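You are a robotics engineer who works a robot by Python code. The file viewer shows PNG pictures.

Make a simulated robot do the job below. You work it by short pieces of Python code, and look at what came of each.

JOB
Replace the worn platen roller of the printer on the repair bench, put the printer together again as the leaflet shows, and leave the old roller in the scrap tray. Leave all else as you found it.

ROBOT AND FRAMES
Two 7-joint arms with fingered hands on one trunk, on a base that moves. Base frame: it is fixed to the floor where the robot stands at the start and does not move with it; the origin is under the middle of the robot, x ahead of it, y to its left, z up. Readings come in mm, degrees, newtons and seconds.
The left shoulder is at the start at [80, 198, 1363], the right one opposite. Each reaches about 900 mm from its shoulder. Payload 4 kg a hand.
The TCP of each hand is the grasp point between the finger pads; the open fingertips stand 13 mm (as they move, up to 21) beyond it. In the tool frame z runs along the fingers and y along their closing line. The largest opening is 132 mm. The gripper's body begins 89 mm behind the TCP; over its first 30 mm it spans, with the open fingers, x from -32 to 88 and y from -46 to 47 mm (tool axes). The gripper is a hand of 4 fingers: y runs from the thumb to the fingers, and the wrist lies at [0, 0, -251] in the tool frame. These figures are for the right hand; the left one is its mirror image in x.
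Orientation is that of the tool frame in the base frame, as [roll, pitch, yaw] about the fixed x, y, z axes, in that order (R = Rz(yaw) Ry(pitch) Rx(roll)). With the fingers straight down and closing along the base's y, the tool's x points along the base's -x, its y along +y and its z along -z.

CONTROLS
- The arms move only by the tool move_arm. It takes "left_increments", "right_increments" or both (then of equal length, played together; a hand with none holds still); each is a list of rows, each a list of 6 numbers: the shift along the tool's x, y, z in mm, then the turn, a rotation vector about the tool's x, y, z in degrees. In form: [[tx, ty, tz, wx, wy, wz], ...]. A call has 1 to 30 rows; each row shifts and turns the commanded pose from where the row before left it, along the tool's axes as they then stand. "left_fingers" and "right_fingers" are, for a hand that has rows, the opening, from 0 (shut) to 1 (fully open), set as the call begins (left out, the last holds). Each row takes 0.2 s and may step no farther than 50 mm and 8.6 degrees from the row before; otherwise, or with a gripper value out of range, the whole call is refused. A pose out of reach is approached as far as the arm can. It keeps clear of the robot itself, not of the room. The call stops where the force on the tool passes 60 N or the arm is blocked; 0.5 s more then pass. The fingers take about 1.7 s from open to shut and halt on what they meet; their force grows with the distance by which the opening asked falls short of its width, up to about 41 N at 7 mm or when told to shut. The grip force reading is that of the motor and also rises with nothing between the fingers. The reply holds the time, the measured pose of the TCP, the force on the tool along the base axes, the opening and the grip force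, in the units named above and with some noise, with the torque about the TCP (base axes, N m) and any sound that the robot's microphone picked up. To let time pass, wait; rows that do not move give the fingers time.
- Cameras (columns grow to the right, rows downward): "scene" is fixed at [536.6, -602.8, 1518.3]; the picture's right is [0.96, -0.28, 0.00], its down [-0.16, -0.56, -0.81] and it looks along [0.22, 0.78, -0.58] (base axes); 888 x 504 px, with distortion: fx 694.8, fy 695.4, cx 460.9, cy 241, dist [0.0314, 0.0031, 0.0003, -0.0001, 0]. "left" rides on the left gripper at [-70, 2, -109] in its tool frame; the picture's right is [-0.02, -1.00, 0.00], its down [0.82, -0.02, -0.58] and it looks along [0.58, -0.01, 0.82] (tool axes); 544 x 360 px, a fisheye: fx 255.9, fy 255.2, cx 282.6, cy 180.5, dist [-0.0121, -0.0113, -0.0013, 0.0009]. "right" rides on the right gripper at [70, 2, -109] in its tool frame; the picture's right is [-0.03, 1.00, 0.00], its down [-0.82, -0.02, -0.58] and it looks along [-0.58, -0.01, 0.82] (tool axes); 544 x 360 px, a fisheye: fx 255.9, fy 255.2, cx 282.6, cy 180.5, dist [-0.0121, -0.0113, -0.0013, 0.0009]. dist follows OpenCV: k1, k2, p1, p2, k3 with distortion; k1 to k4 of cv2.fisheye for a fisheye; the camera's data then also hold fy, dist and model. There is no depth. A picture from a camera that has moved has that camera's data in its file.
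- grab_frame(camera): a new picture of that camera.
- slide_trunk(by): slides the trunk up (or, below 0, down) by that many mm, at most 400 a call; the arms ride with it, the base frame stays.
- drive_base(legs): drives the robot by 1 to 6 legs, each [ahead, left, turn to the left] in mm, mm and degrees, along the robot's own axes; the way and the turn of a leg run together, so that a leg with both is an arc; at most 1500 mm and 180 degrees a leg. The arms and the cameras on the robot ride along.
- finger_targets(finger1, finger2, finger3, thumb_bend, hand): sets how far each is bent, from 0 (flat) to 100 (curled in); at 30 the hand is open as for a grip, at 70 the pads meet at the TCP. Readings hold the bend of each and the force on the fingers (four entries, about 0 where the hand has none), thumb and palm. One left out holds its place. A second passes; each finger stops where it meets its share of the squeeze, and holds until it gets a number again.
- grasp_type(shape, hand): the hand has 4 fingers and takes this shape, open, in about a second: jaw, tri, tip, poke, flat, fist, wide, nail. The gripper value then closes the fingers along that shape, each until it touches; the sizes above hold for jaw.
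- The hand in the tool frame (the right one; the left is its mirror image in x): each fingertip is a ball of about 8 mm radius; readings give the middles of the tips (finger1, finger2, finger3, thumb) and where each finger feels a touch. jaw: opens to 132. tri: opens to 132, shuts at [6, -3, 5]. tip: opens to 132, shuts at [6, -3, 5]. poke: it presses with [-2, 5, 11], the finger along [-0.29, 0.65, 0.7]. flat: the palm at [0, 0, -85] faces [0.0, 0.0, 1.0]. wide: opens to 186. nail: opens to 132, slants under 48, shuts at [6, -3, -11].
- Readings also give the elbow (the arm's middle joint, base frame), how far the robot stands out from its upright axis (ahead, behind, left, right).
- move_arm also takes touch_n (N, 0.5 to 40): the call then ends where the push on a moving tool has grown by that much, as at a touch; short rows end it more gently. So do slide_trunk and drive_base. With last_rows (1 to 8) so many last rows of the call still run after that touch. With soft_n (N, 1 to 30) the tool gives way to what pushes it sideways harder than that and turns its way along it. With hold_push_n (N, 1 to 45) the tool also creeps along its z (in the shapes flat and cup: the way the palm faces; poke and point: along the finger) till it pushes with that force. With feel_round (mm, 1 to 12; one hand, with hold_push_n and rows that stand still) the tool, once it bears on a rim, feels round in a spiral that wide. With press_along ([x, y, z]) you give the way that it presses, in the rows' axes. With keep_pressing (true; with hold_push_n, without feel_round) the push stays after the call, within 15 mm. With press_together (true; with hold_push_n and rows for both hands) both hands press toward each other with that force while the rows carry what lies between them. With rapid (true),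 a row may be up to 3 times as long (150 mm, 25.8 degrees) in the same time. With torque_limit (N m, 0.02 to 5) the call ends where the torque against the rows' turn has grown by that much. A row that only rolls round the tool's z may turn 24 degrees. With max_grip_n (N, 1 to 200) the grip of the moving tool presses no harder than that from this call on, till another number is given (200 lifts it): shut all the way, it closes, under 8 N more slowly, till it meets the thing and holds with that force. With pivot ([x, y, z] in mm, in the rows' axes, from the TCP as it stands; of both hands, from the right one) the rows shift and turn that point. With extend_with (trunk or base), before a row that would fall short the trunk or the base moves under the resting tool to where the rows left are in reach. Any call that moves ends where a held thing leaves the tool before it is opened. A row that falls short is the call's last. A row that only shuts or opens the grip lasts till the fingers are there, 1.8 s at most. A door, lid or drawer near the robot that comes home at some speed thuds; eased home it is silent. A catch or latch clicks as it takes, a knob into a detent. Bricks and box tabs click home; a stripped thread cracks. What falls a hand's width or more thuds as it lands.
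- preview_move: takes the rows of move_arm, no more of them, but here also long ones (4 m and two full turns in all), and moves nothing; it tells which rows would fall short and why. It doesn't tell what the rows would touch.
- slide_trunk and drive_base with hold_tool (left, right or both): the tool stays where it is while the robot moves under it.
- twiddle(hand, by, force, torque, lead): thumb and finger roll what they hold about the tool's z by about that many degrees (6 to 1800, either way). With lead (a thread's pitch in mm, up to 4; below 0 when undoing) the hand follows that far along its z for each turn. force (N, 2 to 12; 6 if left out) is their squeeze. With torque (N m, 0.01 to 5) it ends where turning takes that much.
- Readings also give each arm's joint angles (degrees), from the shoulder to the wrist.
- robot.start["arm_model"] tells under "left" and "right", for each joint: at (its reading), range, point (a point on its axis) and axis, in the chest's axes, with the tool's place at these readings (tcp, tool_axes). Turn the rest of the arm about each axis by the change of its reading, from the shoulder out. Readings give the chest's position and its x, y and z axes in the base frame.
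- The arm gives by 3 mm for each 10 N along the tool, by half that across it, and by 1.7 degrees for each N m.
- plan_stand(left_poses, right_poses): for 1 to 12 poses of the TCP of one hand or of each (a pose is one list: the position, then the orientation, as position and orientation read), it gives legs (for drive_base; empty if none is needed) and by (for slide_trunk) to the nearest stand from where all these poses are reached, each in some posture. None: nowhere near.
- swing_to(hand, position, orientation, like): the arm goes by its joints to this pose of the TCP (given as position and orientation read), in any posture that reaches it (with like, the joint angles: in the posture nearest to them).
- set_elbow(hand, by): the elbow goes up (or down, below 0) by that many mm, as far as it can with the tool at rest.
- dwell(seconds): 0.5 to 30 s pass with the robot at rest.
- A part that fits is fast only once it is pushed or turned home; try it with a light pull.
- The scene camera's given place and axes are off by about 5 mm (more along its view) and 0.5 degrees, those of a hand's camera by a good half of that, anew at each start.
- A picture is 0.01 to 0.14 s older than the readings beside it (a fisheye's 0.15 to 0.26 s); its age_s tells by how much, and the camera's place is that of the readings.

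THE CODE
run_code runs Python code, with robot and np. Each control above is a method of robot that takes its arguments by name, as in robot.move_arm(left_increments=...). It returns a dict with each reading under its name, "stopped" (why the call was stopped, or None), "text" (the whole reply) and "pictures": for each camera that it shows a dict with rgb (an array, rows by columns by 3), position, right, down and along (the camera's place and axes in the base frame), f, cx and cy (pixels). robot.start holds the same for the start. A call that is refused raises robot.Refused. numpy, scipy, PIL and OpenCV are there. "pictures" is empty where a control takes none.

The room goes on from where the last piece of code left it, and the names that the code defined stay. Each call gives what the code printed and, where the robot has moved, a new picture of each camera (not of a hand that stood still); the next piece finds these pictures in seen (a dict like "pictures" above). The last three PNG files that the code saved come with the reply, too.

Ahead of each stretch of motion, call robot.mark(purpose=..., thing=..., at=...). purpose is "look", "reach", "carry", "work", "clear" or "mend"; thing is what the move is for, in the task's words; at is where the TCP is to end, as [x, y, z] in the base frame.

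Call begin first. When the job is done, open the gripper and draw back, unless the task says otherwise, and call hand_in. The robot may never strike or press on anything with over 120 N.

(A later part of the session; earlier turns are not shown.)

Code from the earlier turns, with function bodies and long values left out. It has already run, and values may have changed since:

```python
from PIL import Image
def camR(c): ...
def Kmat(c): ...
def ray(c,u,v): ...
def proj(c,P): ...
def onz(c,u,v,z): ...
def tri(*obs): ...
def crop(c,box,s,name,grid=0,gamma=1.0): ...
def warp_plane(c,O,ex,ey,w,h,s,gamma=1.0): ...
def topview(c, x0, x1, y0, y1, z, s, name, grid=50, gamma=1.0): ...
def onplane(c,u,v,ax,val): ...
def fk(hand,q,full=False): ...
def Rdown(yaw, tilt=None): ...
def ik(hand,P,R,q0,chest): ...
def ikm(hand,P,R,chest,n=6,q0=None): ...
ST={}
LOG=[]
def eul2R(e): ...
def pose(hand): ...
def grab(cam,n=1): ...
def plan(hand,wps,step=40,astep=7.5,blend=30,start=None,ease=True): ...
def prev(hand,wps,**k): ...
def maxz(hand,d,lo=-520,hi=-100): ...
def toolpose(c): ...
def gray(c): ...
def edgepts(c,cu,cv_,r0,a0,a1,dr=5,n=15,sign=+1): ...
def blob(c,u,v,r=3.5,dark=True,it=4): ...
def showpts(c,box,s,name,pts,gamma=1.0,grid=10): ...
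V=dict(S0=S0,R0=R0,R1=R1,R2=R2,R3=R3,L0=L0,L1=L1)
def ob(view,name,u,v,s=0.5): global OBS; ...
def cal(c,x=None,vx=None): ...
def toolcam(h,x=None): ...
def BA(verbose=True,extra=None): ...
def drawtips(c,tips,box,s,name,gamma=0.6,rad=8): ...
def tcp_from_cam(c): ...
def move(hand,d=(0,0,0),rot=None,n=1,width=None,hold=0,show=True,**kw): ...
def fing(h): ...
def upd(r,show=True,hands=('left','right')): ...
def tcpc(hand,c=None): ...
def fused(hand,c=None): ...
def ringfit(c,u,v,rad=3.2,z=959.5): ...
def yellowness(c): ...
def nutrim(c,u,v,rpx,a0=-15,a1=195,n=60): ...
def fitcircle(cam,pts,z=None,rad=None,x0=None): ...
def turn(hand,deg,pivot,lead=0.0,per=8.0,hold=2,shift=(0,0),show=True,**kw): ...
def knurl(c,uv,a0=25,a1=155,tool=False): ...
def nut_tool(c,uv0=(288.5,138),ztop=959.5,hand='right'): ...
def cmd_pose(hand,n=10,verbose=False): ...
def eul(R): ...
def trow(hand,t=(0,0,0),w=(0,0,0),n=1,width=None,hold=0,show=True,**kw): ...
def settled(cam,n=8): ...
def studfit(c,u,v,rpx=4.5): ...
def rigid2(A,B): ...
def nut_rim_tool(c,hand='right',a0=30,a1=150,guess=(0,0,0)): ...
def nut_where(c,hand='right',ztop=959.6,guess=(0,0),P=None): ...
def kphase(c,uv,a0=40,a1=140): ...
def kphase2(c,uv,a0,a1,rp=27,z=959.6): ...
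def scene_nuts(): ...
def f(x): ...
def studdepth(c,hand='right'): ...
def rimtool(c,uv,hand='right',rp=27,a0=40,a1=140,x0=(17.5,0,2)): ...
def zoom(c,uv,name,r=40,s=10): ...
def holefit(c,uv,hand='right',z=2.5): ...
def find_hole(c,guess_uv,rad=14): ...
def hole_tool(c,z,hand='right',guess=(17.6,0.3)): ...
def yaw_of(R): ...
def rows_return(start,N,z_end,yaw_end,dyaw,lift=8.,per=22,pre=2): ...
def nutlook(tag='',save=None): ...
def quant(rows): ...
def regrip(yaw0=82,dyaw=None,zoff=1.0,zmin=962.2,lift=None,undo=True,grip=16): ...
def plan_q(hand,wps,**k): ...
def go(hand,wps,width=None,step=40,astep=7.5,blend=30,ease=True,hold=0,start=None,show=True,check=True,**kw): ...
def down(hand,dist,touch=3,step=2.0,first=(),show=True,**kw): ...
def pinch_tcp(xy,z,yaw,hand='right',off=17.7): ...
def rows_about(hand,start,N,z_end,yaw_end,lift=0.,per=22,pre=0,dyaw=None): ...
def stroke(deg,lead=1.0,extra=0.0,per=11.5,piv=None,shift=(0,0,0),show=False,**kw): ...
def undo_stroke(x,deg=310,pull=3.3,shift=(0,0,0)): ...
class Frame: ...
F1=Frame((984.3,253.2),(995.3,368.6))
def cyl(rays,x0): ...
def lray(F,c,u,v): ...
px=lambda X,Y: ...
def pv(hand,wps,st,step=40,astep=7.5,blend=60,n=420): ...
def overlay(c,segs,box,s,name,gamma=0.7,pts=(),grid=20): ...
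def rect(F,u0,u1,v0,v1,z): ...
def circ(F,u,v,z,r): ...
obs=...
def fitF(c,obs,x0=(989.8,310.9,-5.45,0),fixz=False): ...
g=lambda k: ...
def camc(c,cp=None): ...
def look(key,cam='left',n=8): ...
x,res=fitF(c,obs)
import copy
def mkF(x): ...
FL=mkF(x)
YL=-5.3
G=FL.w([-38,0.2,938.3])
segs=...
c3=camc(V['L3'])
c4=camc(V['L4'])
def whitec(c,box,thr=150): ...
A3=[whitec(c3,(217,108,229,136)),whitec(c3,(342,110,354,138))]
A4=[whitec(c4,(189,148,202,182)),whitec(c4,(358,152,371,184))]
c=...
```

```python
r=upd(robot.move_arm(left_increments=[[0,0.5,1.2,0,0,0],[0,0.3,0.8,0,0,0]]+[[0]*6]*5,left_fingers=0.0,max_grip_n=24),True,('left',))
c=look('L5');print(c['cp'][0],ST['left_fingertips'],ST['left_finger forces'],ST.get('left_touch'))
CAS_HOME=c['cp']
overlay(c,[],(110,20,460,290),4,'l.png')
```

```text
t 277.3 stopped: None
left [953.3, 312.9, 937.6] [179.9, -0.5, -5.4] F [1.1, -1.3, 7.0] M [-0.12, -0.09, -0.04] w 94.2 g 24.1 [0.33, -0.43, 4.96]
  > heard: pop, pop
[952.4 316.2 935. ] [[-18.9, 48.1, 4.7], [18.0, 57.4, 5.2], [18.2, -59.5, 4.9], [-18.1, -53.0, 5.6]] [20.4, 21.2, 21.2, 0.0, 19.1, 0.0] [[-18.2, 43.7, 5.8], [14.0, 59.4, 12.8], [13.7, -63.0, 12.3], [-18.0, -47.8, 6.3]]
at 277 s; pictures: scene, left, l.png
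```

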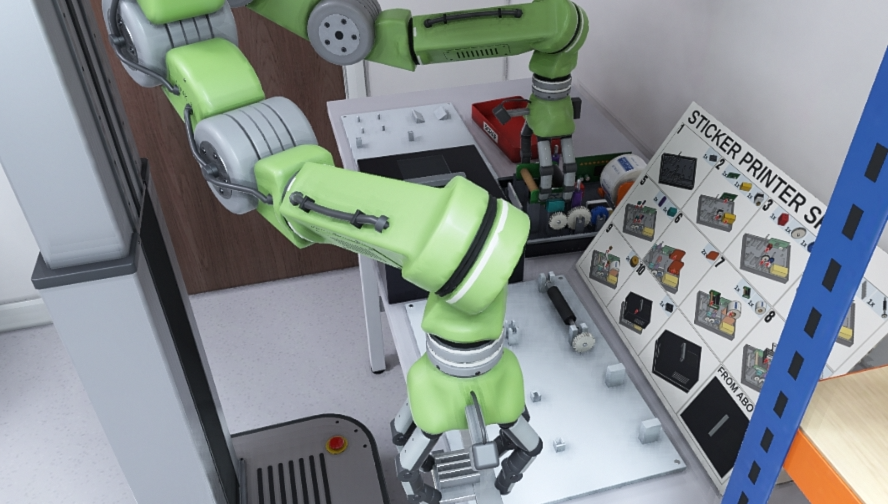

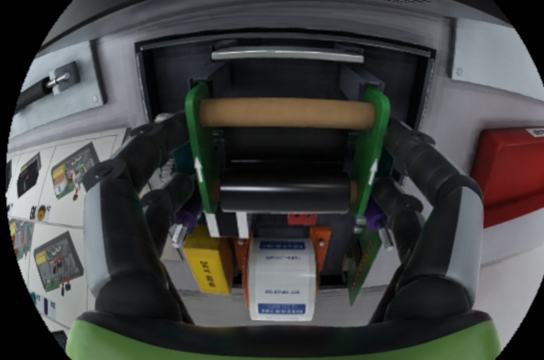

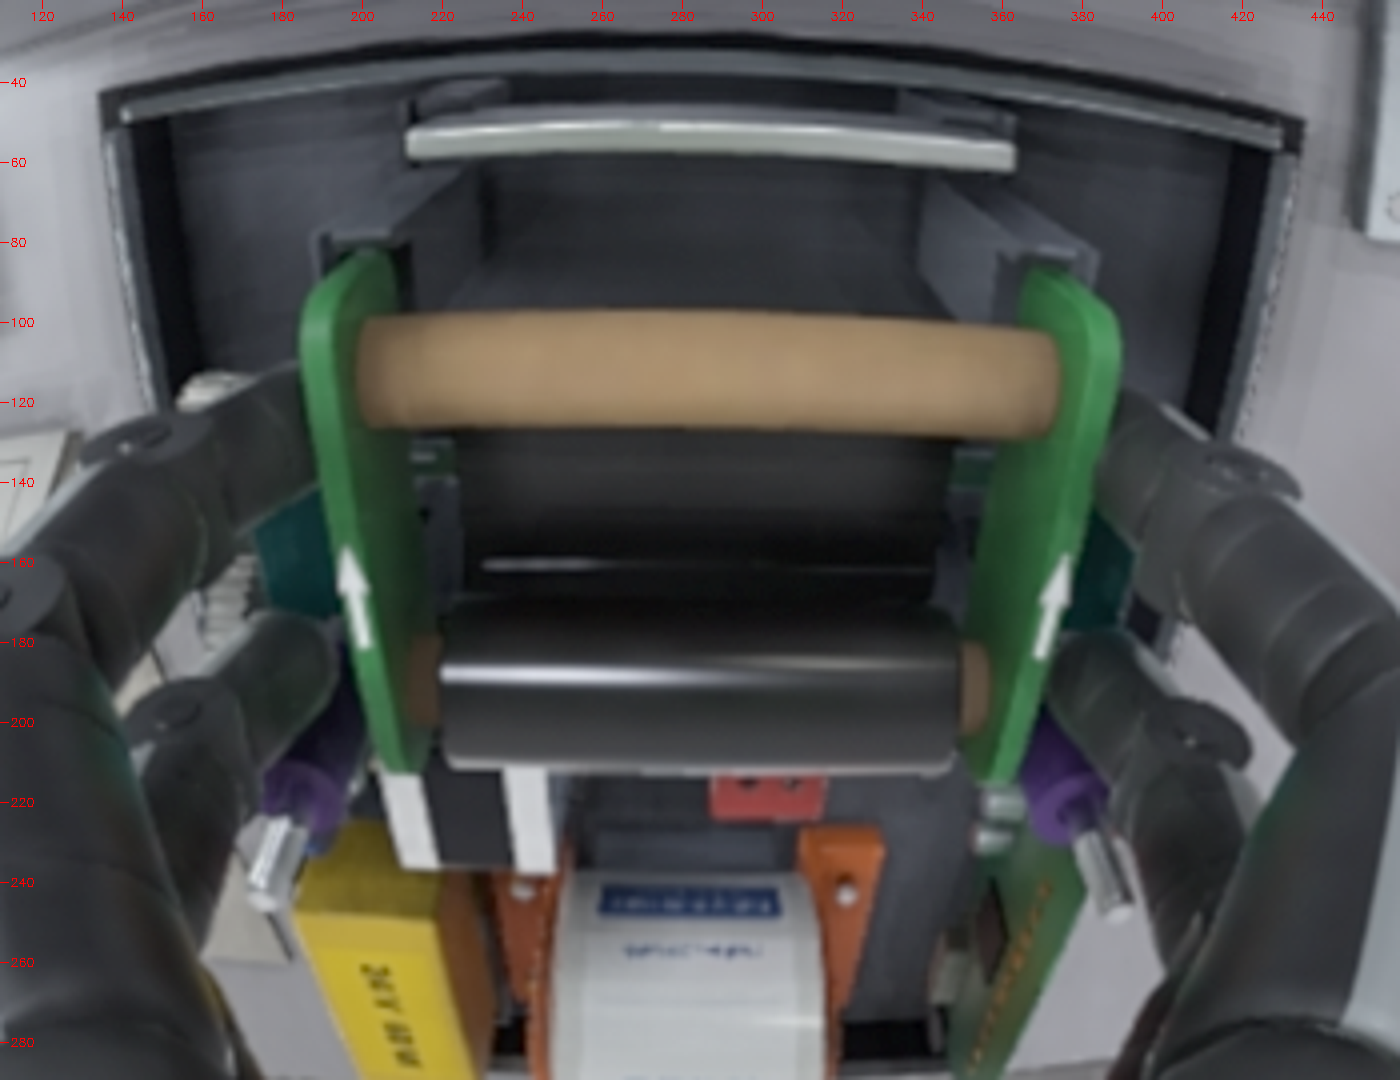

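```python
V['S12']=grab('scene',10)
a=np.hstack([np.array(Image.fromarray((255*(V[k]['rgb']/255.)**.7).astype(np.uint8)).crop((525,180,595,240)).resize((700,600),Image.BICUBIC)) for k in('S11','S12')]);Image.fromarray(a).save('s.png')
def pair(k1,k2,box,s,name,gamma=.6,v=False):
    ims=[np.array(Image.fromarray((255*((V[k]['f32'] if isinstance(k,str) else k['f32'])/255.).clip(0,1)**gamma).astype(np.uint8)).crop(box).resize((int((box[2]-box[0])*s),int((box[3]-box[1])*s)),Image.BICUBIC)) for k in(k1,k2)]
    Image.fromarray(np.vstack(ims) if v else np.hstack(ims)).save(name)
pair('L4','L5',(140,100,420,220),5,'l.png',.5,True)
print(LOG[-1])
```

```text
{'stopped': None, 'text': "clock: 277.3\nleft_position: [953.3, 312.9, 937.6]\nleft_orientation: [179.9, -0.5, -5.4]\nleft_wrist_force: [1.1, -1.3, 7.0]\nleft_mean force: [0.33, -0.43, 4.96]\nleft_moment: [-0.12, -0.09, -0.04]\nleft_width: 94.2\nleft_grip_force: 24.1\nleft_shape: jaw\nleft_bend: [46.0, 40.0, 39.0, 41.0]\nleft_finger forces: [20.4, 21.2, 21.2, 0.0, 19.1, 0.0]\nleft_fingertips: [[-18.9, 48.1, 4.7], [18.0, 57.4, 5.2], [18.2, -59.5, 4.9], [-18.1, -53.0, 5.6]]\nleft_touch: [[-18.2, 43.7, 5.8], [14.0, 59.4, 12.8], [13.7, -63.0, 12.3], [-18.0, -47.8, 6.3]]\nleft_joint angles: [-21.6, 13.9, 35.1, 48.8, 40.9, -120.0, -32.9]\nleft_elbow: [666.2, 431.4, 1182.9]\nright_position: [649.7, -230.0, 992.7]\nright_orientation: [179.9, 0.1, -95.4]\nright_wrist_force: [0.6, -0.2, -2.0]\nright_mean force: [-0.15, 0.02, -1.45]\nright_moment: [-0.01, 0.0, -0.02]\nright_width: 47.3\nright_grip_force: 35.1\nright_shape: jaw\nright_bend: [56.0, 56.0, 57.0, 56.0]\nright_finger forces: [32.4, 31.3, 30.4, 0.1, 33.3, 0.1]\nright_fingertips: [[18.5, 31.9, 5.5], [-18.3, 32.5, 5.2], [-17.9, -31.4, 5.2], [17.8, -29.4, 4.8]]\nright_touch: [[18.6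, 28.2, 4.4], [-17.5, 27.6, 4.6], [-18.5, -26.1, 5.1], [17.7, -25.7, 5.0]]\nright_joint angles: [64.2, -28.0, 75.0, 59.6, 129.3, 135.4, -109.6]\nright_elbow: [516.9, 40.2, 1192.7]\nleft joints allow a turn about the tool's z of: [140.0, -210.0]\ntrunk travel left (down, up): [-838.0, 2.0]\nrobot x, y, heading: [406.2, 300.9, 0.2]\nstands out: [603.0, 275.0, 284.0, 629.0]\nchest position: [407.8, 300.7, 1427.5]\nchest axes: [[1.0, -0.0001, -0.0011], [0.0001, 1.0, 0.0016], [0.0011, -0.0016, 1.0]]\nheard: pop, pop", 'clock': 277.3, 'left_position': [953.3, 312.9, 937.6], 'left_orientation': [179.9, -0.5, -5.4], 'left_wrist_force': [1.1, -1.3, 7.0], 'left_mean force': [0.33, -0.43, 4.96], 'left_moment': [-0.12, -0.09, -0.04], 'left_width': 94.2, 'left_grip_force': 24.1, 'left_shape': 'jaw', 'left_bend': [46.0, 40.0, 39.0, 41.0], 'left_finger forces': [20.4, 21.2, 21.2, 0.0, 19.1, 0.0], 'left_fingertips': [[-18.9, 48.1, 4.7], [18.0, 57.4, 5.2], [18.2, -59.5, 4.9], [-18.1, -53.0, 5.6]], 'left_touch': [[-18.2, 43.7, 5.8], [14.0, 59.4, 12.8], [13.7, -63.0, 12.3], [-18.0, -47.8, 6.3]], 'left_joint angles': [-21.6, 13.9, 35.1, 48.8, 40.9, -120.0, -32.9], 'left_elbow': [666.2, 431.4, 1182.9], 'right_position': [649.7, -230.0, 992.7], 'right_orientation': [179.9, 0.1, -95.4], 'right_wrist_force': [0.6, -0.2, -2.0], 'right_mean force': [-0.15, 0.02, -1.45], 'right_moment': [-0.01, 0.0, -0.02], 'right_width': 47.3, 'right_grip_force': 35.1, 'right_shape': 'jaw', 'right_bend': [56.0, 56.0, 57.0, 56.0], 'right_finger forces': [32.4, 31.3, 30.4, 0.1, 33.3, 0.1], 'right_fingertips': [[18.5, 31.9, 5.5], [-18.3, 32.5, 5.2], [-17.9, -31.4, 5.2], [17.8, -29.4, 4.8]], 'right_touch': [[18.6, 28.2, 4.4], [-17.5, 27.6, 4.6], [-18.5, -26.1, 5.1], [17.7, -25.7, 5.0]], 'right_joint angles': [64.2, -28.0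, 75.0, 59.6, 129.3, 135.4, -109.6], 'right_elbow': [516.9, 40.2, 1192.7], "left joints allow a turn about the tool's z of": [140.0, -210.0], 'trunk travel left (down, up)': [-838.0, 2.0], 'robot x, y, heading': [406.2, 300.9, 0.2], 'stands out': [603.0, 275.0, 284.0, 629.0], 'chest position': [407.8, 300.7, 1427.5], 'chest axes': [[1.0, -0.0001, -0.0011], [0.0001, 1.0, 0.0016], [0.0011, -0.0016, 1.0]], 'heard': 'pop, pop'}
at 277 s; pictures: s.png, l.png
```

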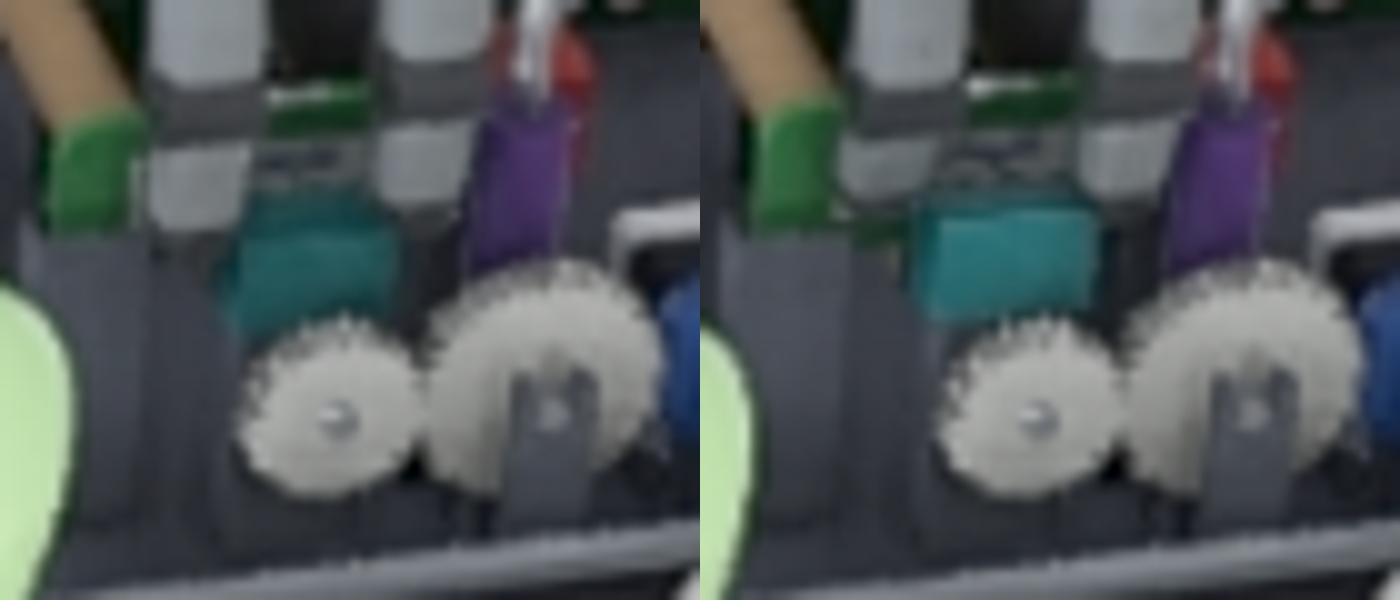

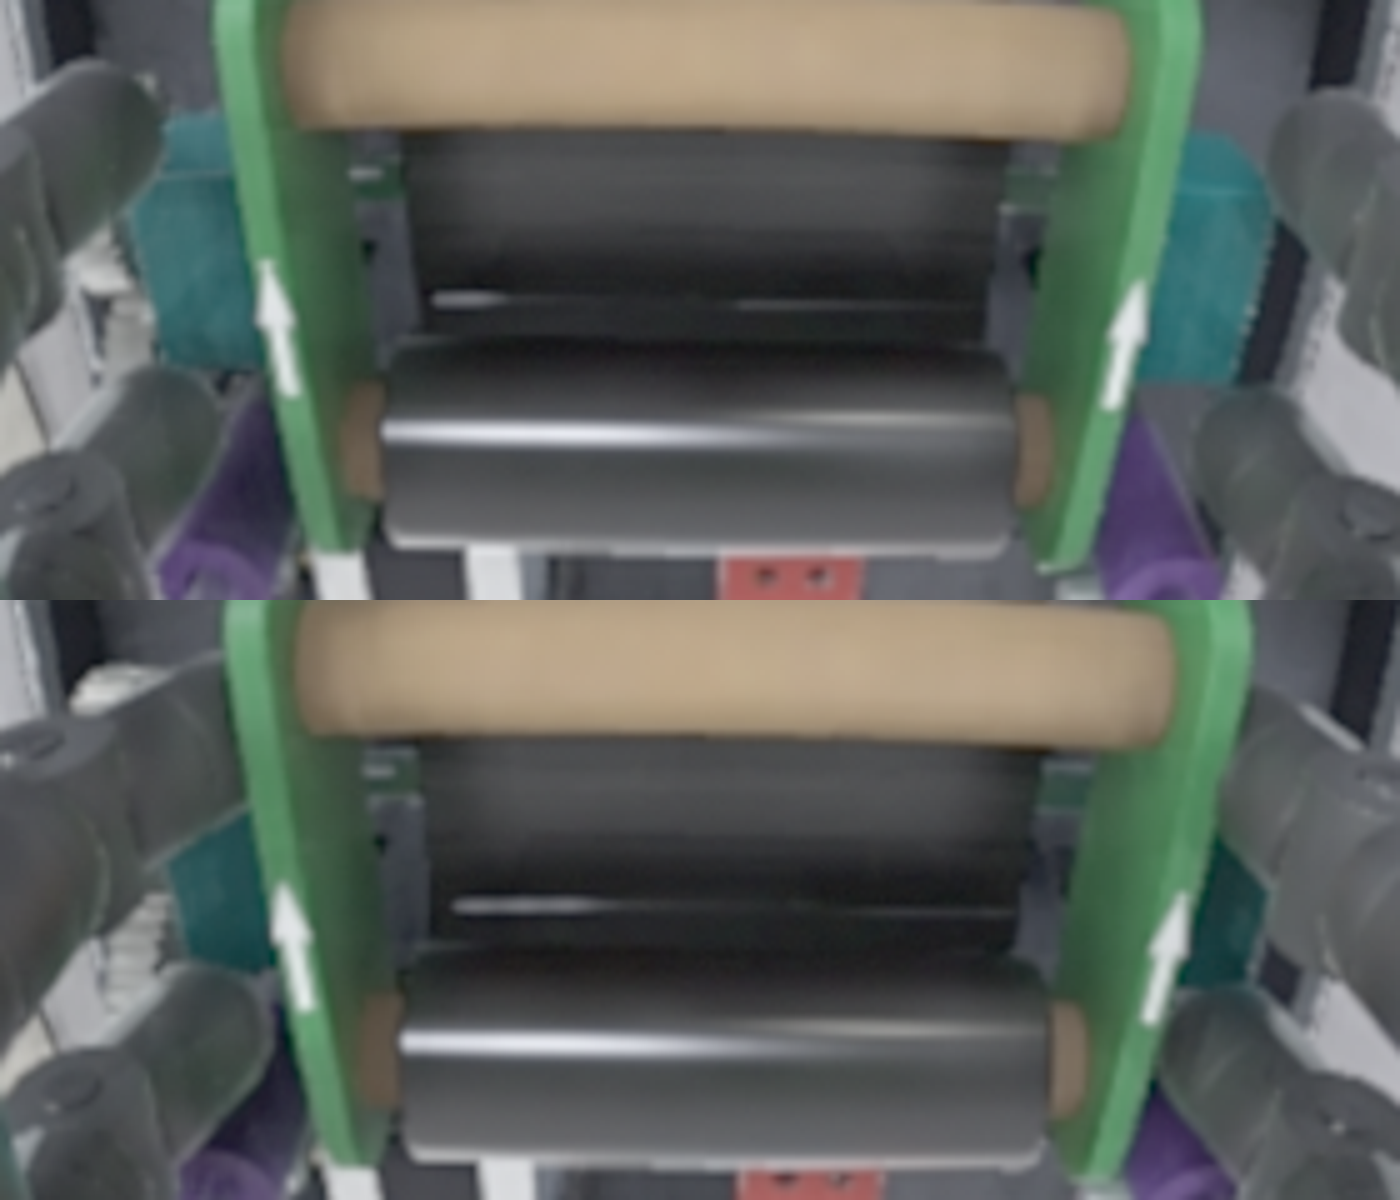

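```python
robot.mark(purpose='mend',thing='ribbon cassette',at=FL.w([-38,0,939]).round().tolist())
r=upd(robot.move_arm(left_increments=[[0,-0.3,-2.0,0,0,0],[0,-0.3,-1.2,0,0,0]]+[[0]*6]*2,left_fingers=108/132),True,('left',))
c=look('L6');V['S13']=grab('scene',10);print(c['cp'][0],ST['left_fingertips'],ST['left_finger forces'],ST.get('left_touch'))
pair('S11','S13',(525,180,595,240),10,'s.png',.7)
pair('L4','L6',(140,100,420,250),5,'l.png',.5,True)
```

```text
t 279.2 stopped: None
left [952.2, 316.1, 938.0] [-179.9, 0.1, -5.4] F [0.1, -0.3, -0.4] M [0.02, 0.0, -0.03] w 109.7 g 0.0 [0.86, -0.54, 0.97]
[952.5 316.7 938.1] [[-18.1, 61.8, 5.1], [18.0, 65.2, 5.9], [17.8, -62.1, 5.3], [-17.7, -62.1, 4.6]] [0.0, 0.0, 0.0, 0.0, 0.0, 0.0] None
at 279 s; pictures: scene, left, s.png, l.png
```

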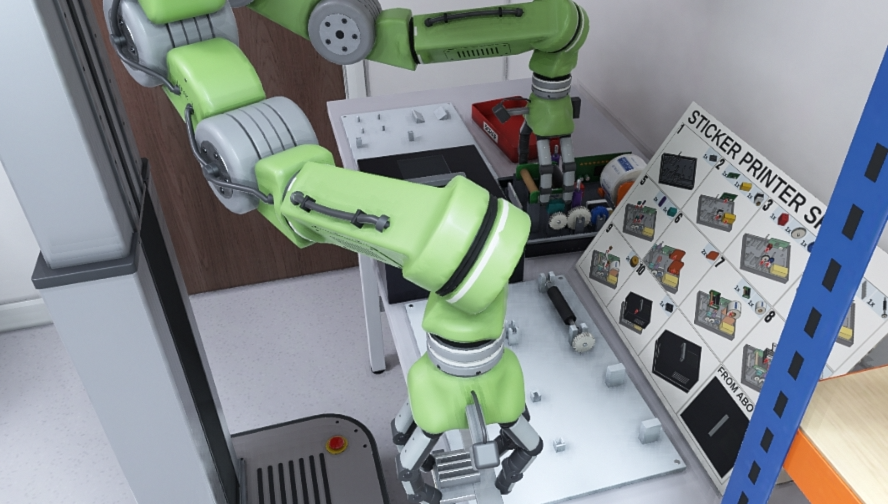

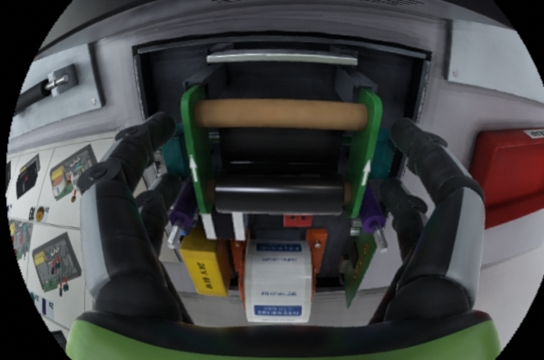

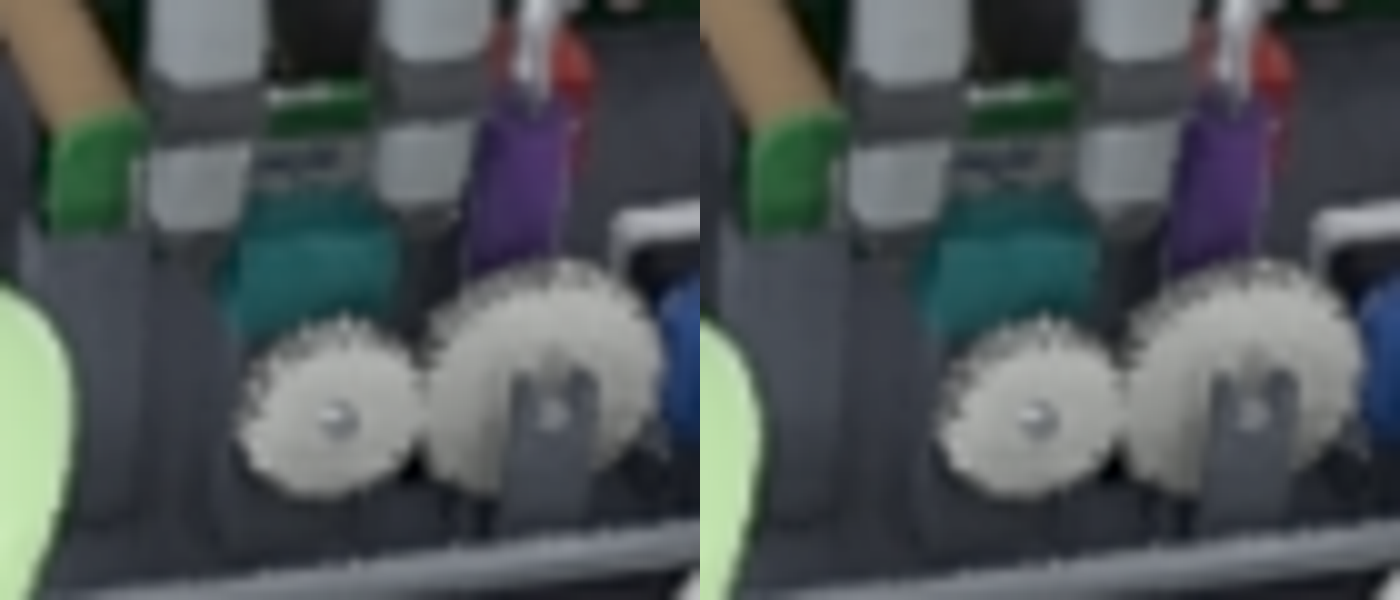

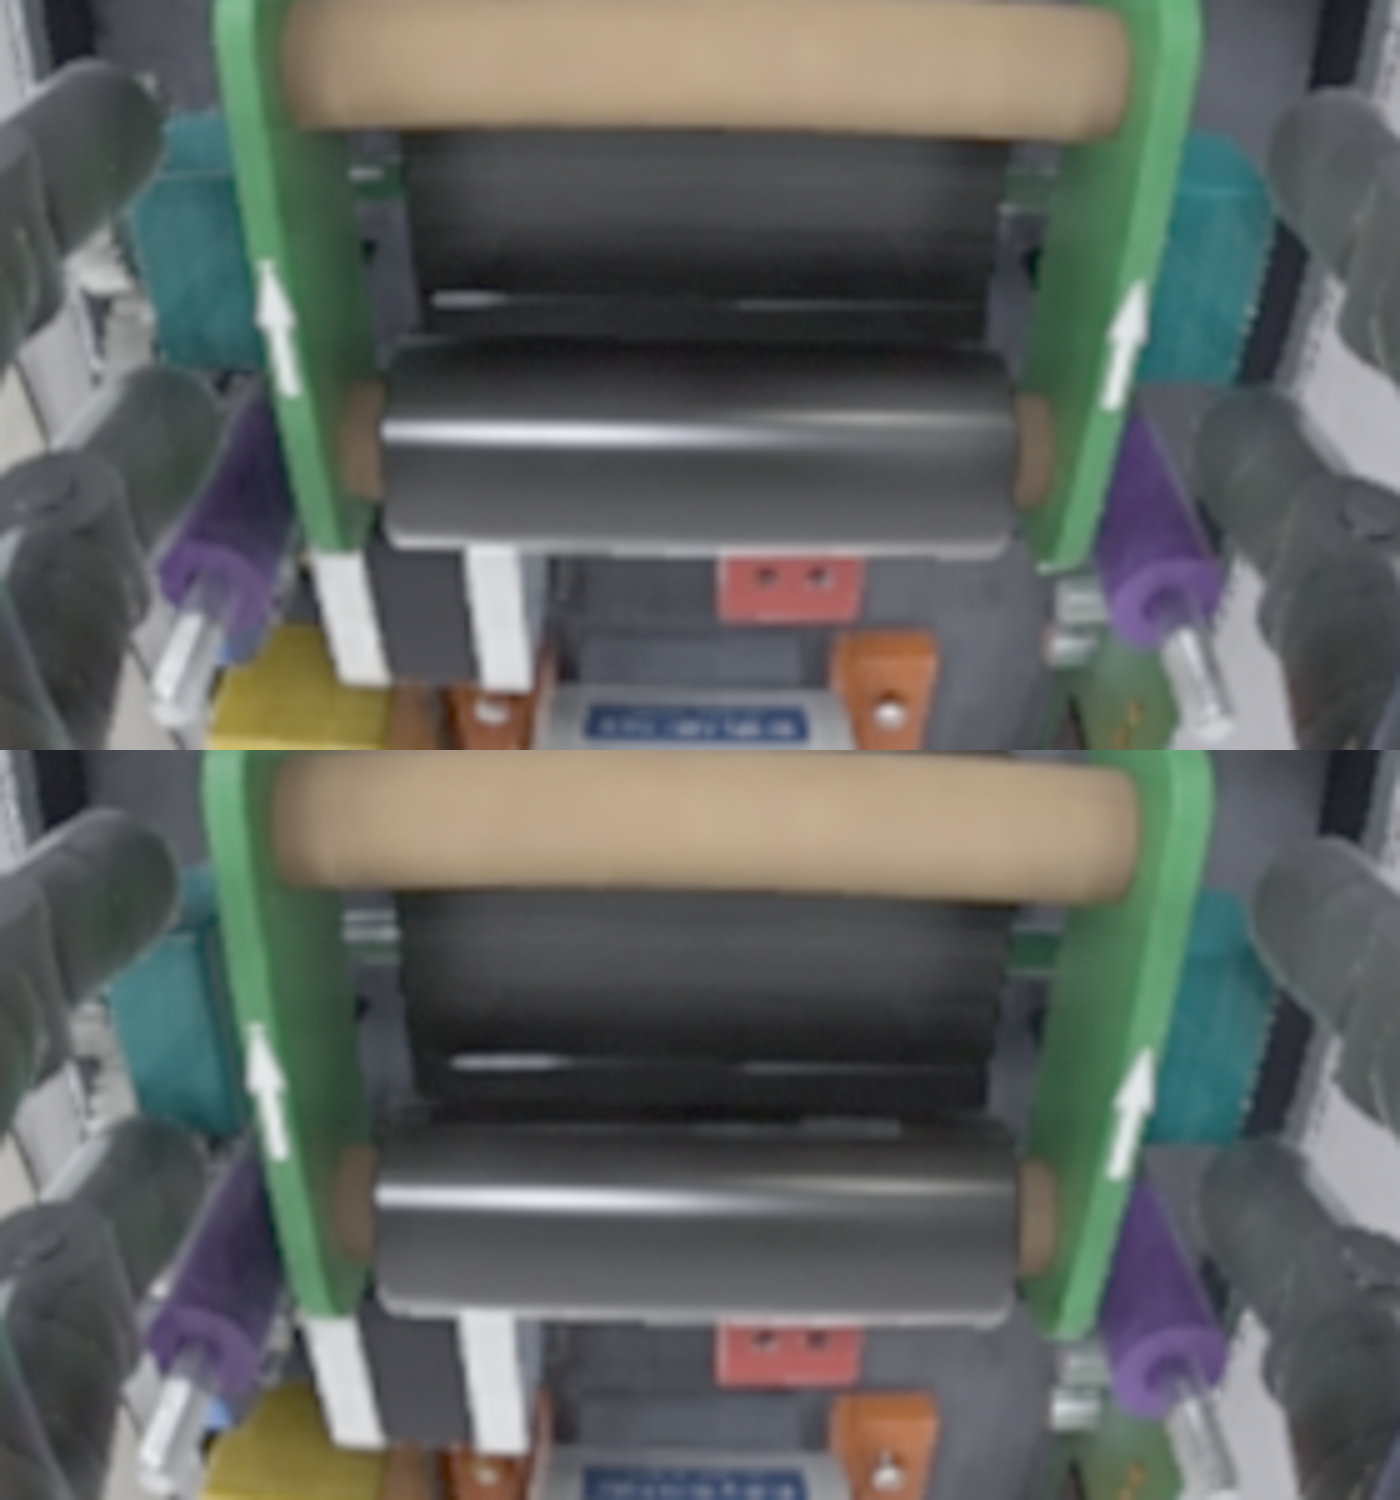

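```python
c6=camc(V['L6'])
A6=[whitec(c6,(186,152,201,185)),whitec(c6,(359,156,374,189))];print(A6)
for z in (936,937.3,938.5,940):
    p=[FL.l(onz(c6,*a,z+FL.o[2])) for a in A6];print(z,p[0].round(1),p[1].round(1),round(p[1][1]-p[0][1],1))
for a,b in zip(A3,A6):
    P,e=tri((c3,*a),(c6,*b));print(FL.l(P).round(1),e)
segs=[rect(FL,-49.2,-22.6,s*51,s*64.7,924.7) for s in(-1,1)]+[rect(FL,-66,-4,s*41.5,s*46.5,937.3) for s in(-1,1)]+[circ(FL,0,s*58,959.1,3) for s in(-1,1)]
overlay(c6,segs,(140,60,420,270),5,'l.png')
print(V['L6'].get('age_s'),V['L4'].get('age_s'))
```

```text
[(np.float64(193.0401507302903), np.float64(167.9415158348061)), (np.float64(365.8310795057123), np.float64(172.10233366540197))]
936 [-33.2 -46.7 936. ] [-32.6  44.6 936. ] 91.3
937.3 [-34.  -46.2 937.3] [-33.4  44.  937.3] 90.2
938.5 [-34.8 -45.7 938.5] [-34.2  43.5 938.5] 89.2
940 [-35.8 -45.  940. ] [-35.2  42.9 940. ] 87.9
[-41.1 -41.3 948.6] [0.2, 0.2]
[-40.   40.8 946.9] [0.9, 0.9]
0.238 0.227
at 279 s; pictures: l.png
```

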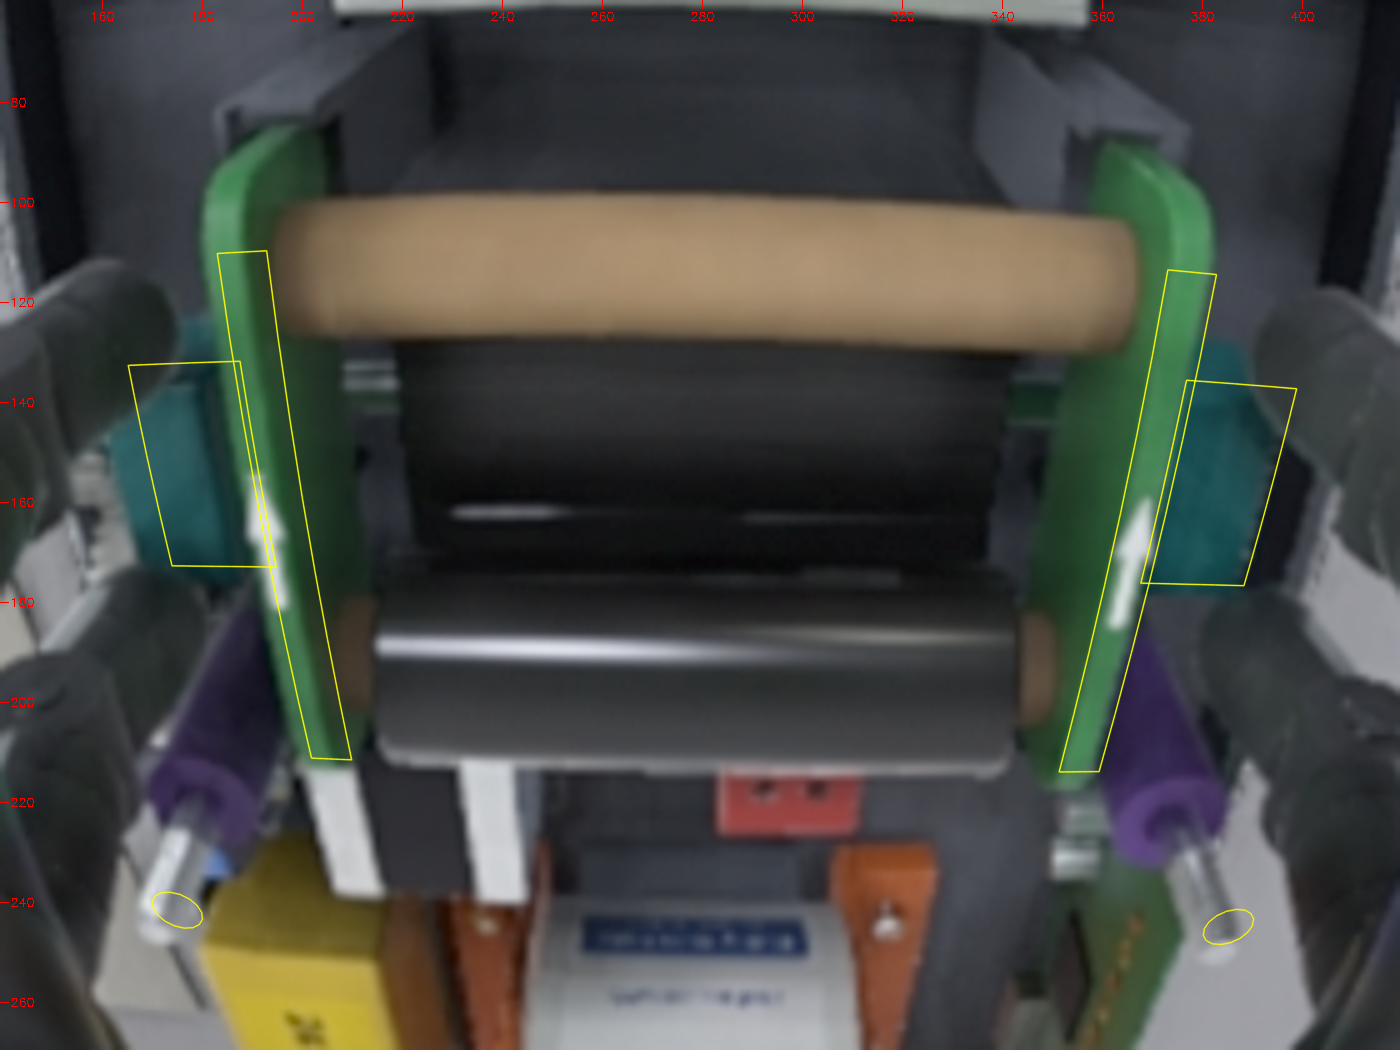

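```python
r=upd(robot.move_arm(left_increments=[[0,0.3,-1.7,0,0,0],[0,0.3,-1.1,0,0,0]]+[[0]*6]*2),True,('left',))
c=look('L7');tc=toolcam('left')
def arrows_tool(c,boxes,sp=88.):
    A=[whitec(c,b) for b in boxes];tc=toolcam('left')
    zs=np.arange(-10,15,0.1);d=[np.linalg.norm(onz(tc,*A[0],z)-onz(tc,*A[1],z)) for z in zs];z=zs[np.argmin(abs(np.array(d)-sp))]
    p=np.array([onz(tc,*a,z) for a in A]);return np.round(A,1).tolist(),p.mean(0).round(1),round(np.degrees(np.arctan2(p[0,0]-p[1,0],p[0,1]-p[1,1])),1)
print('L4',arrows_tool(V['L4'],[(189,148,202,182),(358,152,371,184)]))
print('L5',arrows_tool(V['L5'],[(191,152,205,185),(365,155,379,188)]))
print('L6',arrows_tool(V['L6'],[(186,152,201,185),(359,156,374,189)]))
print('L7',arrows_tool(V['L7'],[(187,149,204,184),(358,152,375,187)]))
crop(V['L7'],(140,60,420,270),4,'l.png',grid=20,gamma=.6)
```

```text
t 280.2 stopped: None
left [952.2, 316.2, 940.7] [-179.9, 0.1, -5.4] F [0.1, 0.5, -0.4] M [0.03, 0.0, 0.01] w 107.6 g 0.1 [-0.04, -0.17, 0.21]
L4 ([[195.1, 165.4], [364.5, 168.5]], array([2.6, 1. , 2.7]), np.float64(0.2))
L5 ([[198.3, 169.0], [372.6, 171.4]], array([ 1.9, -2. , -1.5]), np.float64(0.5))
L6 ([[193.0, 167.9], [365.8, 172.1]], array([ 2.5,  1.2, -0.5]), np.float64(-0.2))
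L7 ([[197.7, 164.8], [366.3, 168.0]], array([ 2.7, -0.2,  3.4]), np.float64(0.1))
at 280 s; pictures: scene, left, l.png
```

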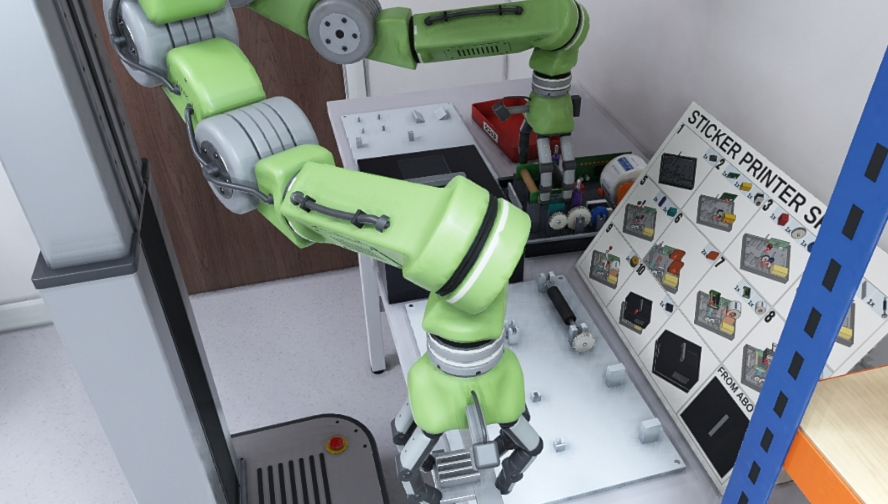

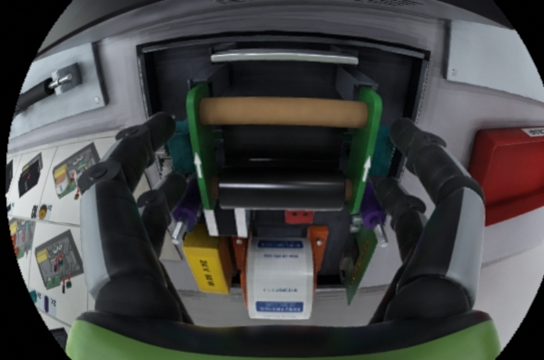

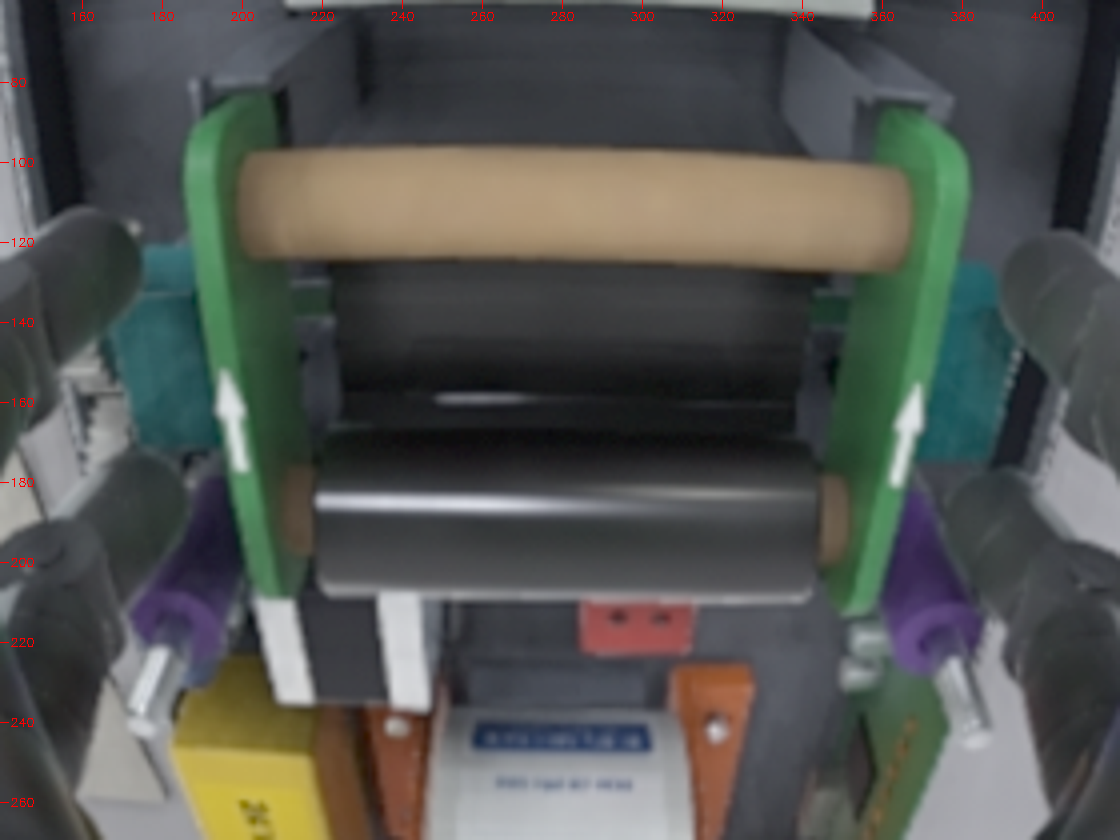

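```python
r=upd(robot.move_arm(left_increments=[[0,0,0.6,0,0,0]]+[[0]*6]*6,left_fingers=0.0,max_grip_n=16),True,('left',))
c=look('L8');print(c['cp'][0],ST['left_fingertips'],ST['left_finger forces'],ST.get('left_touch'))
print('L8',arrows_tool(V['L8'],[(187,149,204,184),(358,152,375,187)]))
CAS_HOME=c['cp']
crop(V['L8'],(140,60,420,270),4,'l.png',grid=20,gamma=.6)
```

```text
t 282.6 stopped: None
left [952.3, 316.0, 940.8] [-179.9, 0.1, -5.4] F [-0.2, -1.2, 0.2] M [0.01, -0.04, 0.02] w 84.9 g 15.9 [-0.02, -0.57, 0.4]
[952.5 316.2 940.3] [[-18.3, 51.2, 5.2], [18.4, 50.7, 4.9], [18.5, -51.3, 4.3], [-18.6, -51.0, 5.5]] [14.9, 14.9, 14.8, 0.0, 14.1, 0.0] [[-17.5, 46.0, 4.8], [17.6, 45.9, 5.3], [17.8, -46.1, 4.8], [-17.9, -46.1, 4.0]]
L8 ([[197.8, 164.6], [366.4, 168.0]], array([ 2.7, -0.3,  3.4]), np.float64(0.0))
at 283 s; pictures: scene, left, l.png
```

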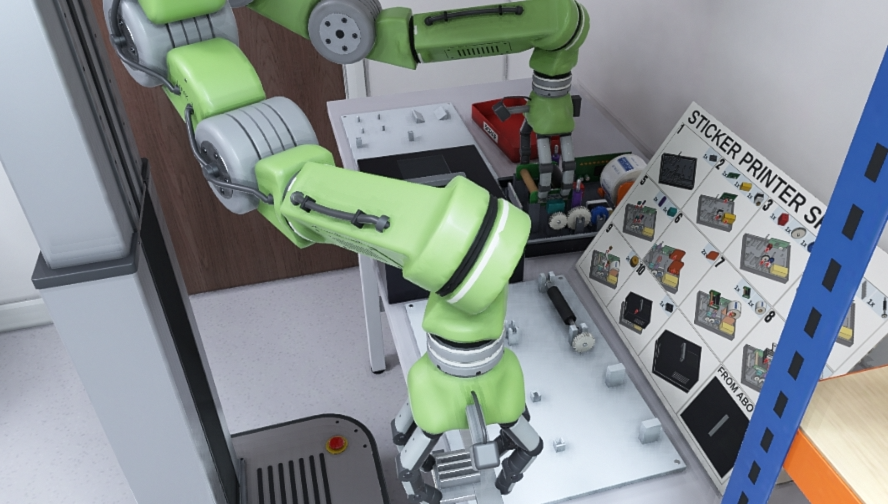

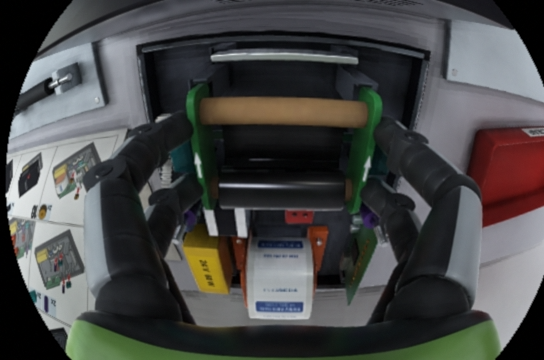

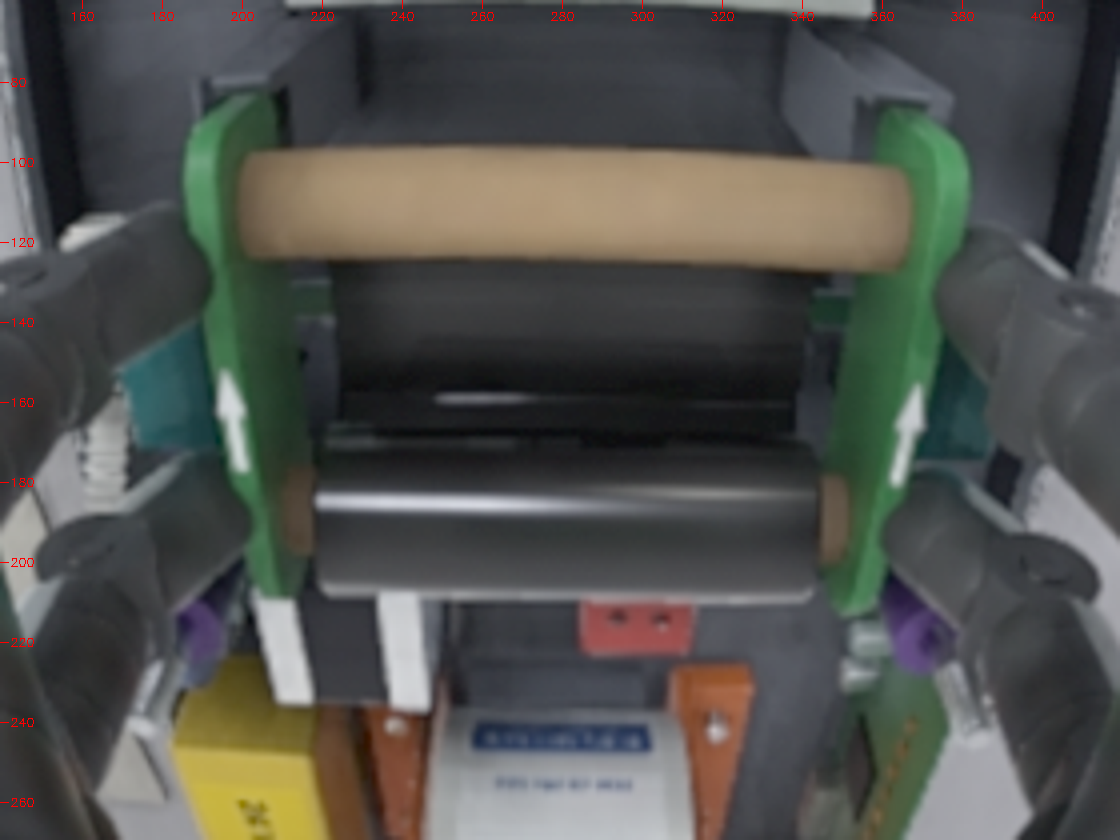

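```python
robot.mark(purpose='carry',thing='ribbon cassette',at=[800,545,895])
r=upd(robot.move_arm(left_increments=[[0,0,-2,0,0,0]]*3+[[0,0,-4,0,0,0]]*5+[[0]*6]*2,touch_n=11),True,('left',))
c=look('L9');V['S14']=grab('scene',10);print(c['cp'][0],ST['left_fingertips'],ST['left_finger forces'],ST.get('left_touch'))
print('L9',arrows_tool(V['L9'],[(187,149,204,184),(358,152,375,187)]))
crop(V['L9'],(140,40,420,250),4,'l.png',grid=20,gamma=.6)
crop(V['S14'],(500,130,620,240),8,'s.png',grid=20,gamma=.7)
```

```text
t 284.8 stopped: None
left [952.1, 315.7, 966.5] [-179.9, 0.1, -5.4] F [-1.1, 0.3, -0.2] M [0.0, -0.02, 0.01] w 84.9 g 15.7 [0.39, 0.03, -1.0]
[952.5 316.2 966.2] [[-18.3, 51.2, 5.2], [18.4, 50.7, 4.9], [18.5, -51.3, 4.3], [-18.6, -51.0, 5.5]] [14.8, 14.6, 15.1, 0.1, 14.2, 0.0] [[-17.8, 46.8, 5.4], [18.7, 45.9, 5.0], [17.4, -45.4, 4.8], [-18.4, -45.3, 5.1]]
L9 ([[197.8, 164.4], [366.4, 168.0]], array([ 2.6, -0.3,  3.4]), np.float64(-0.0))
at 285 s; pictures: scene, left, l.png, s.png
```

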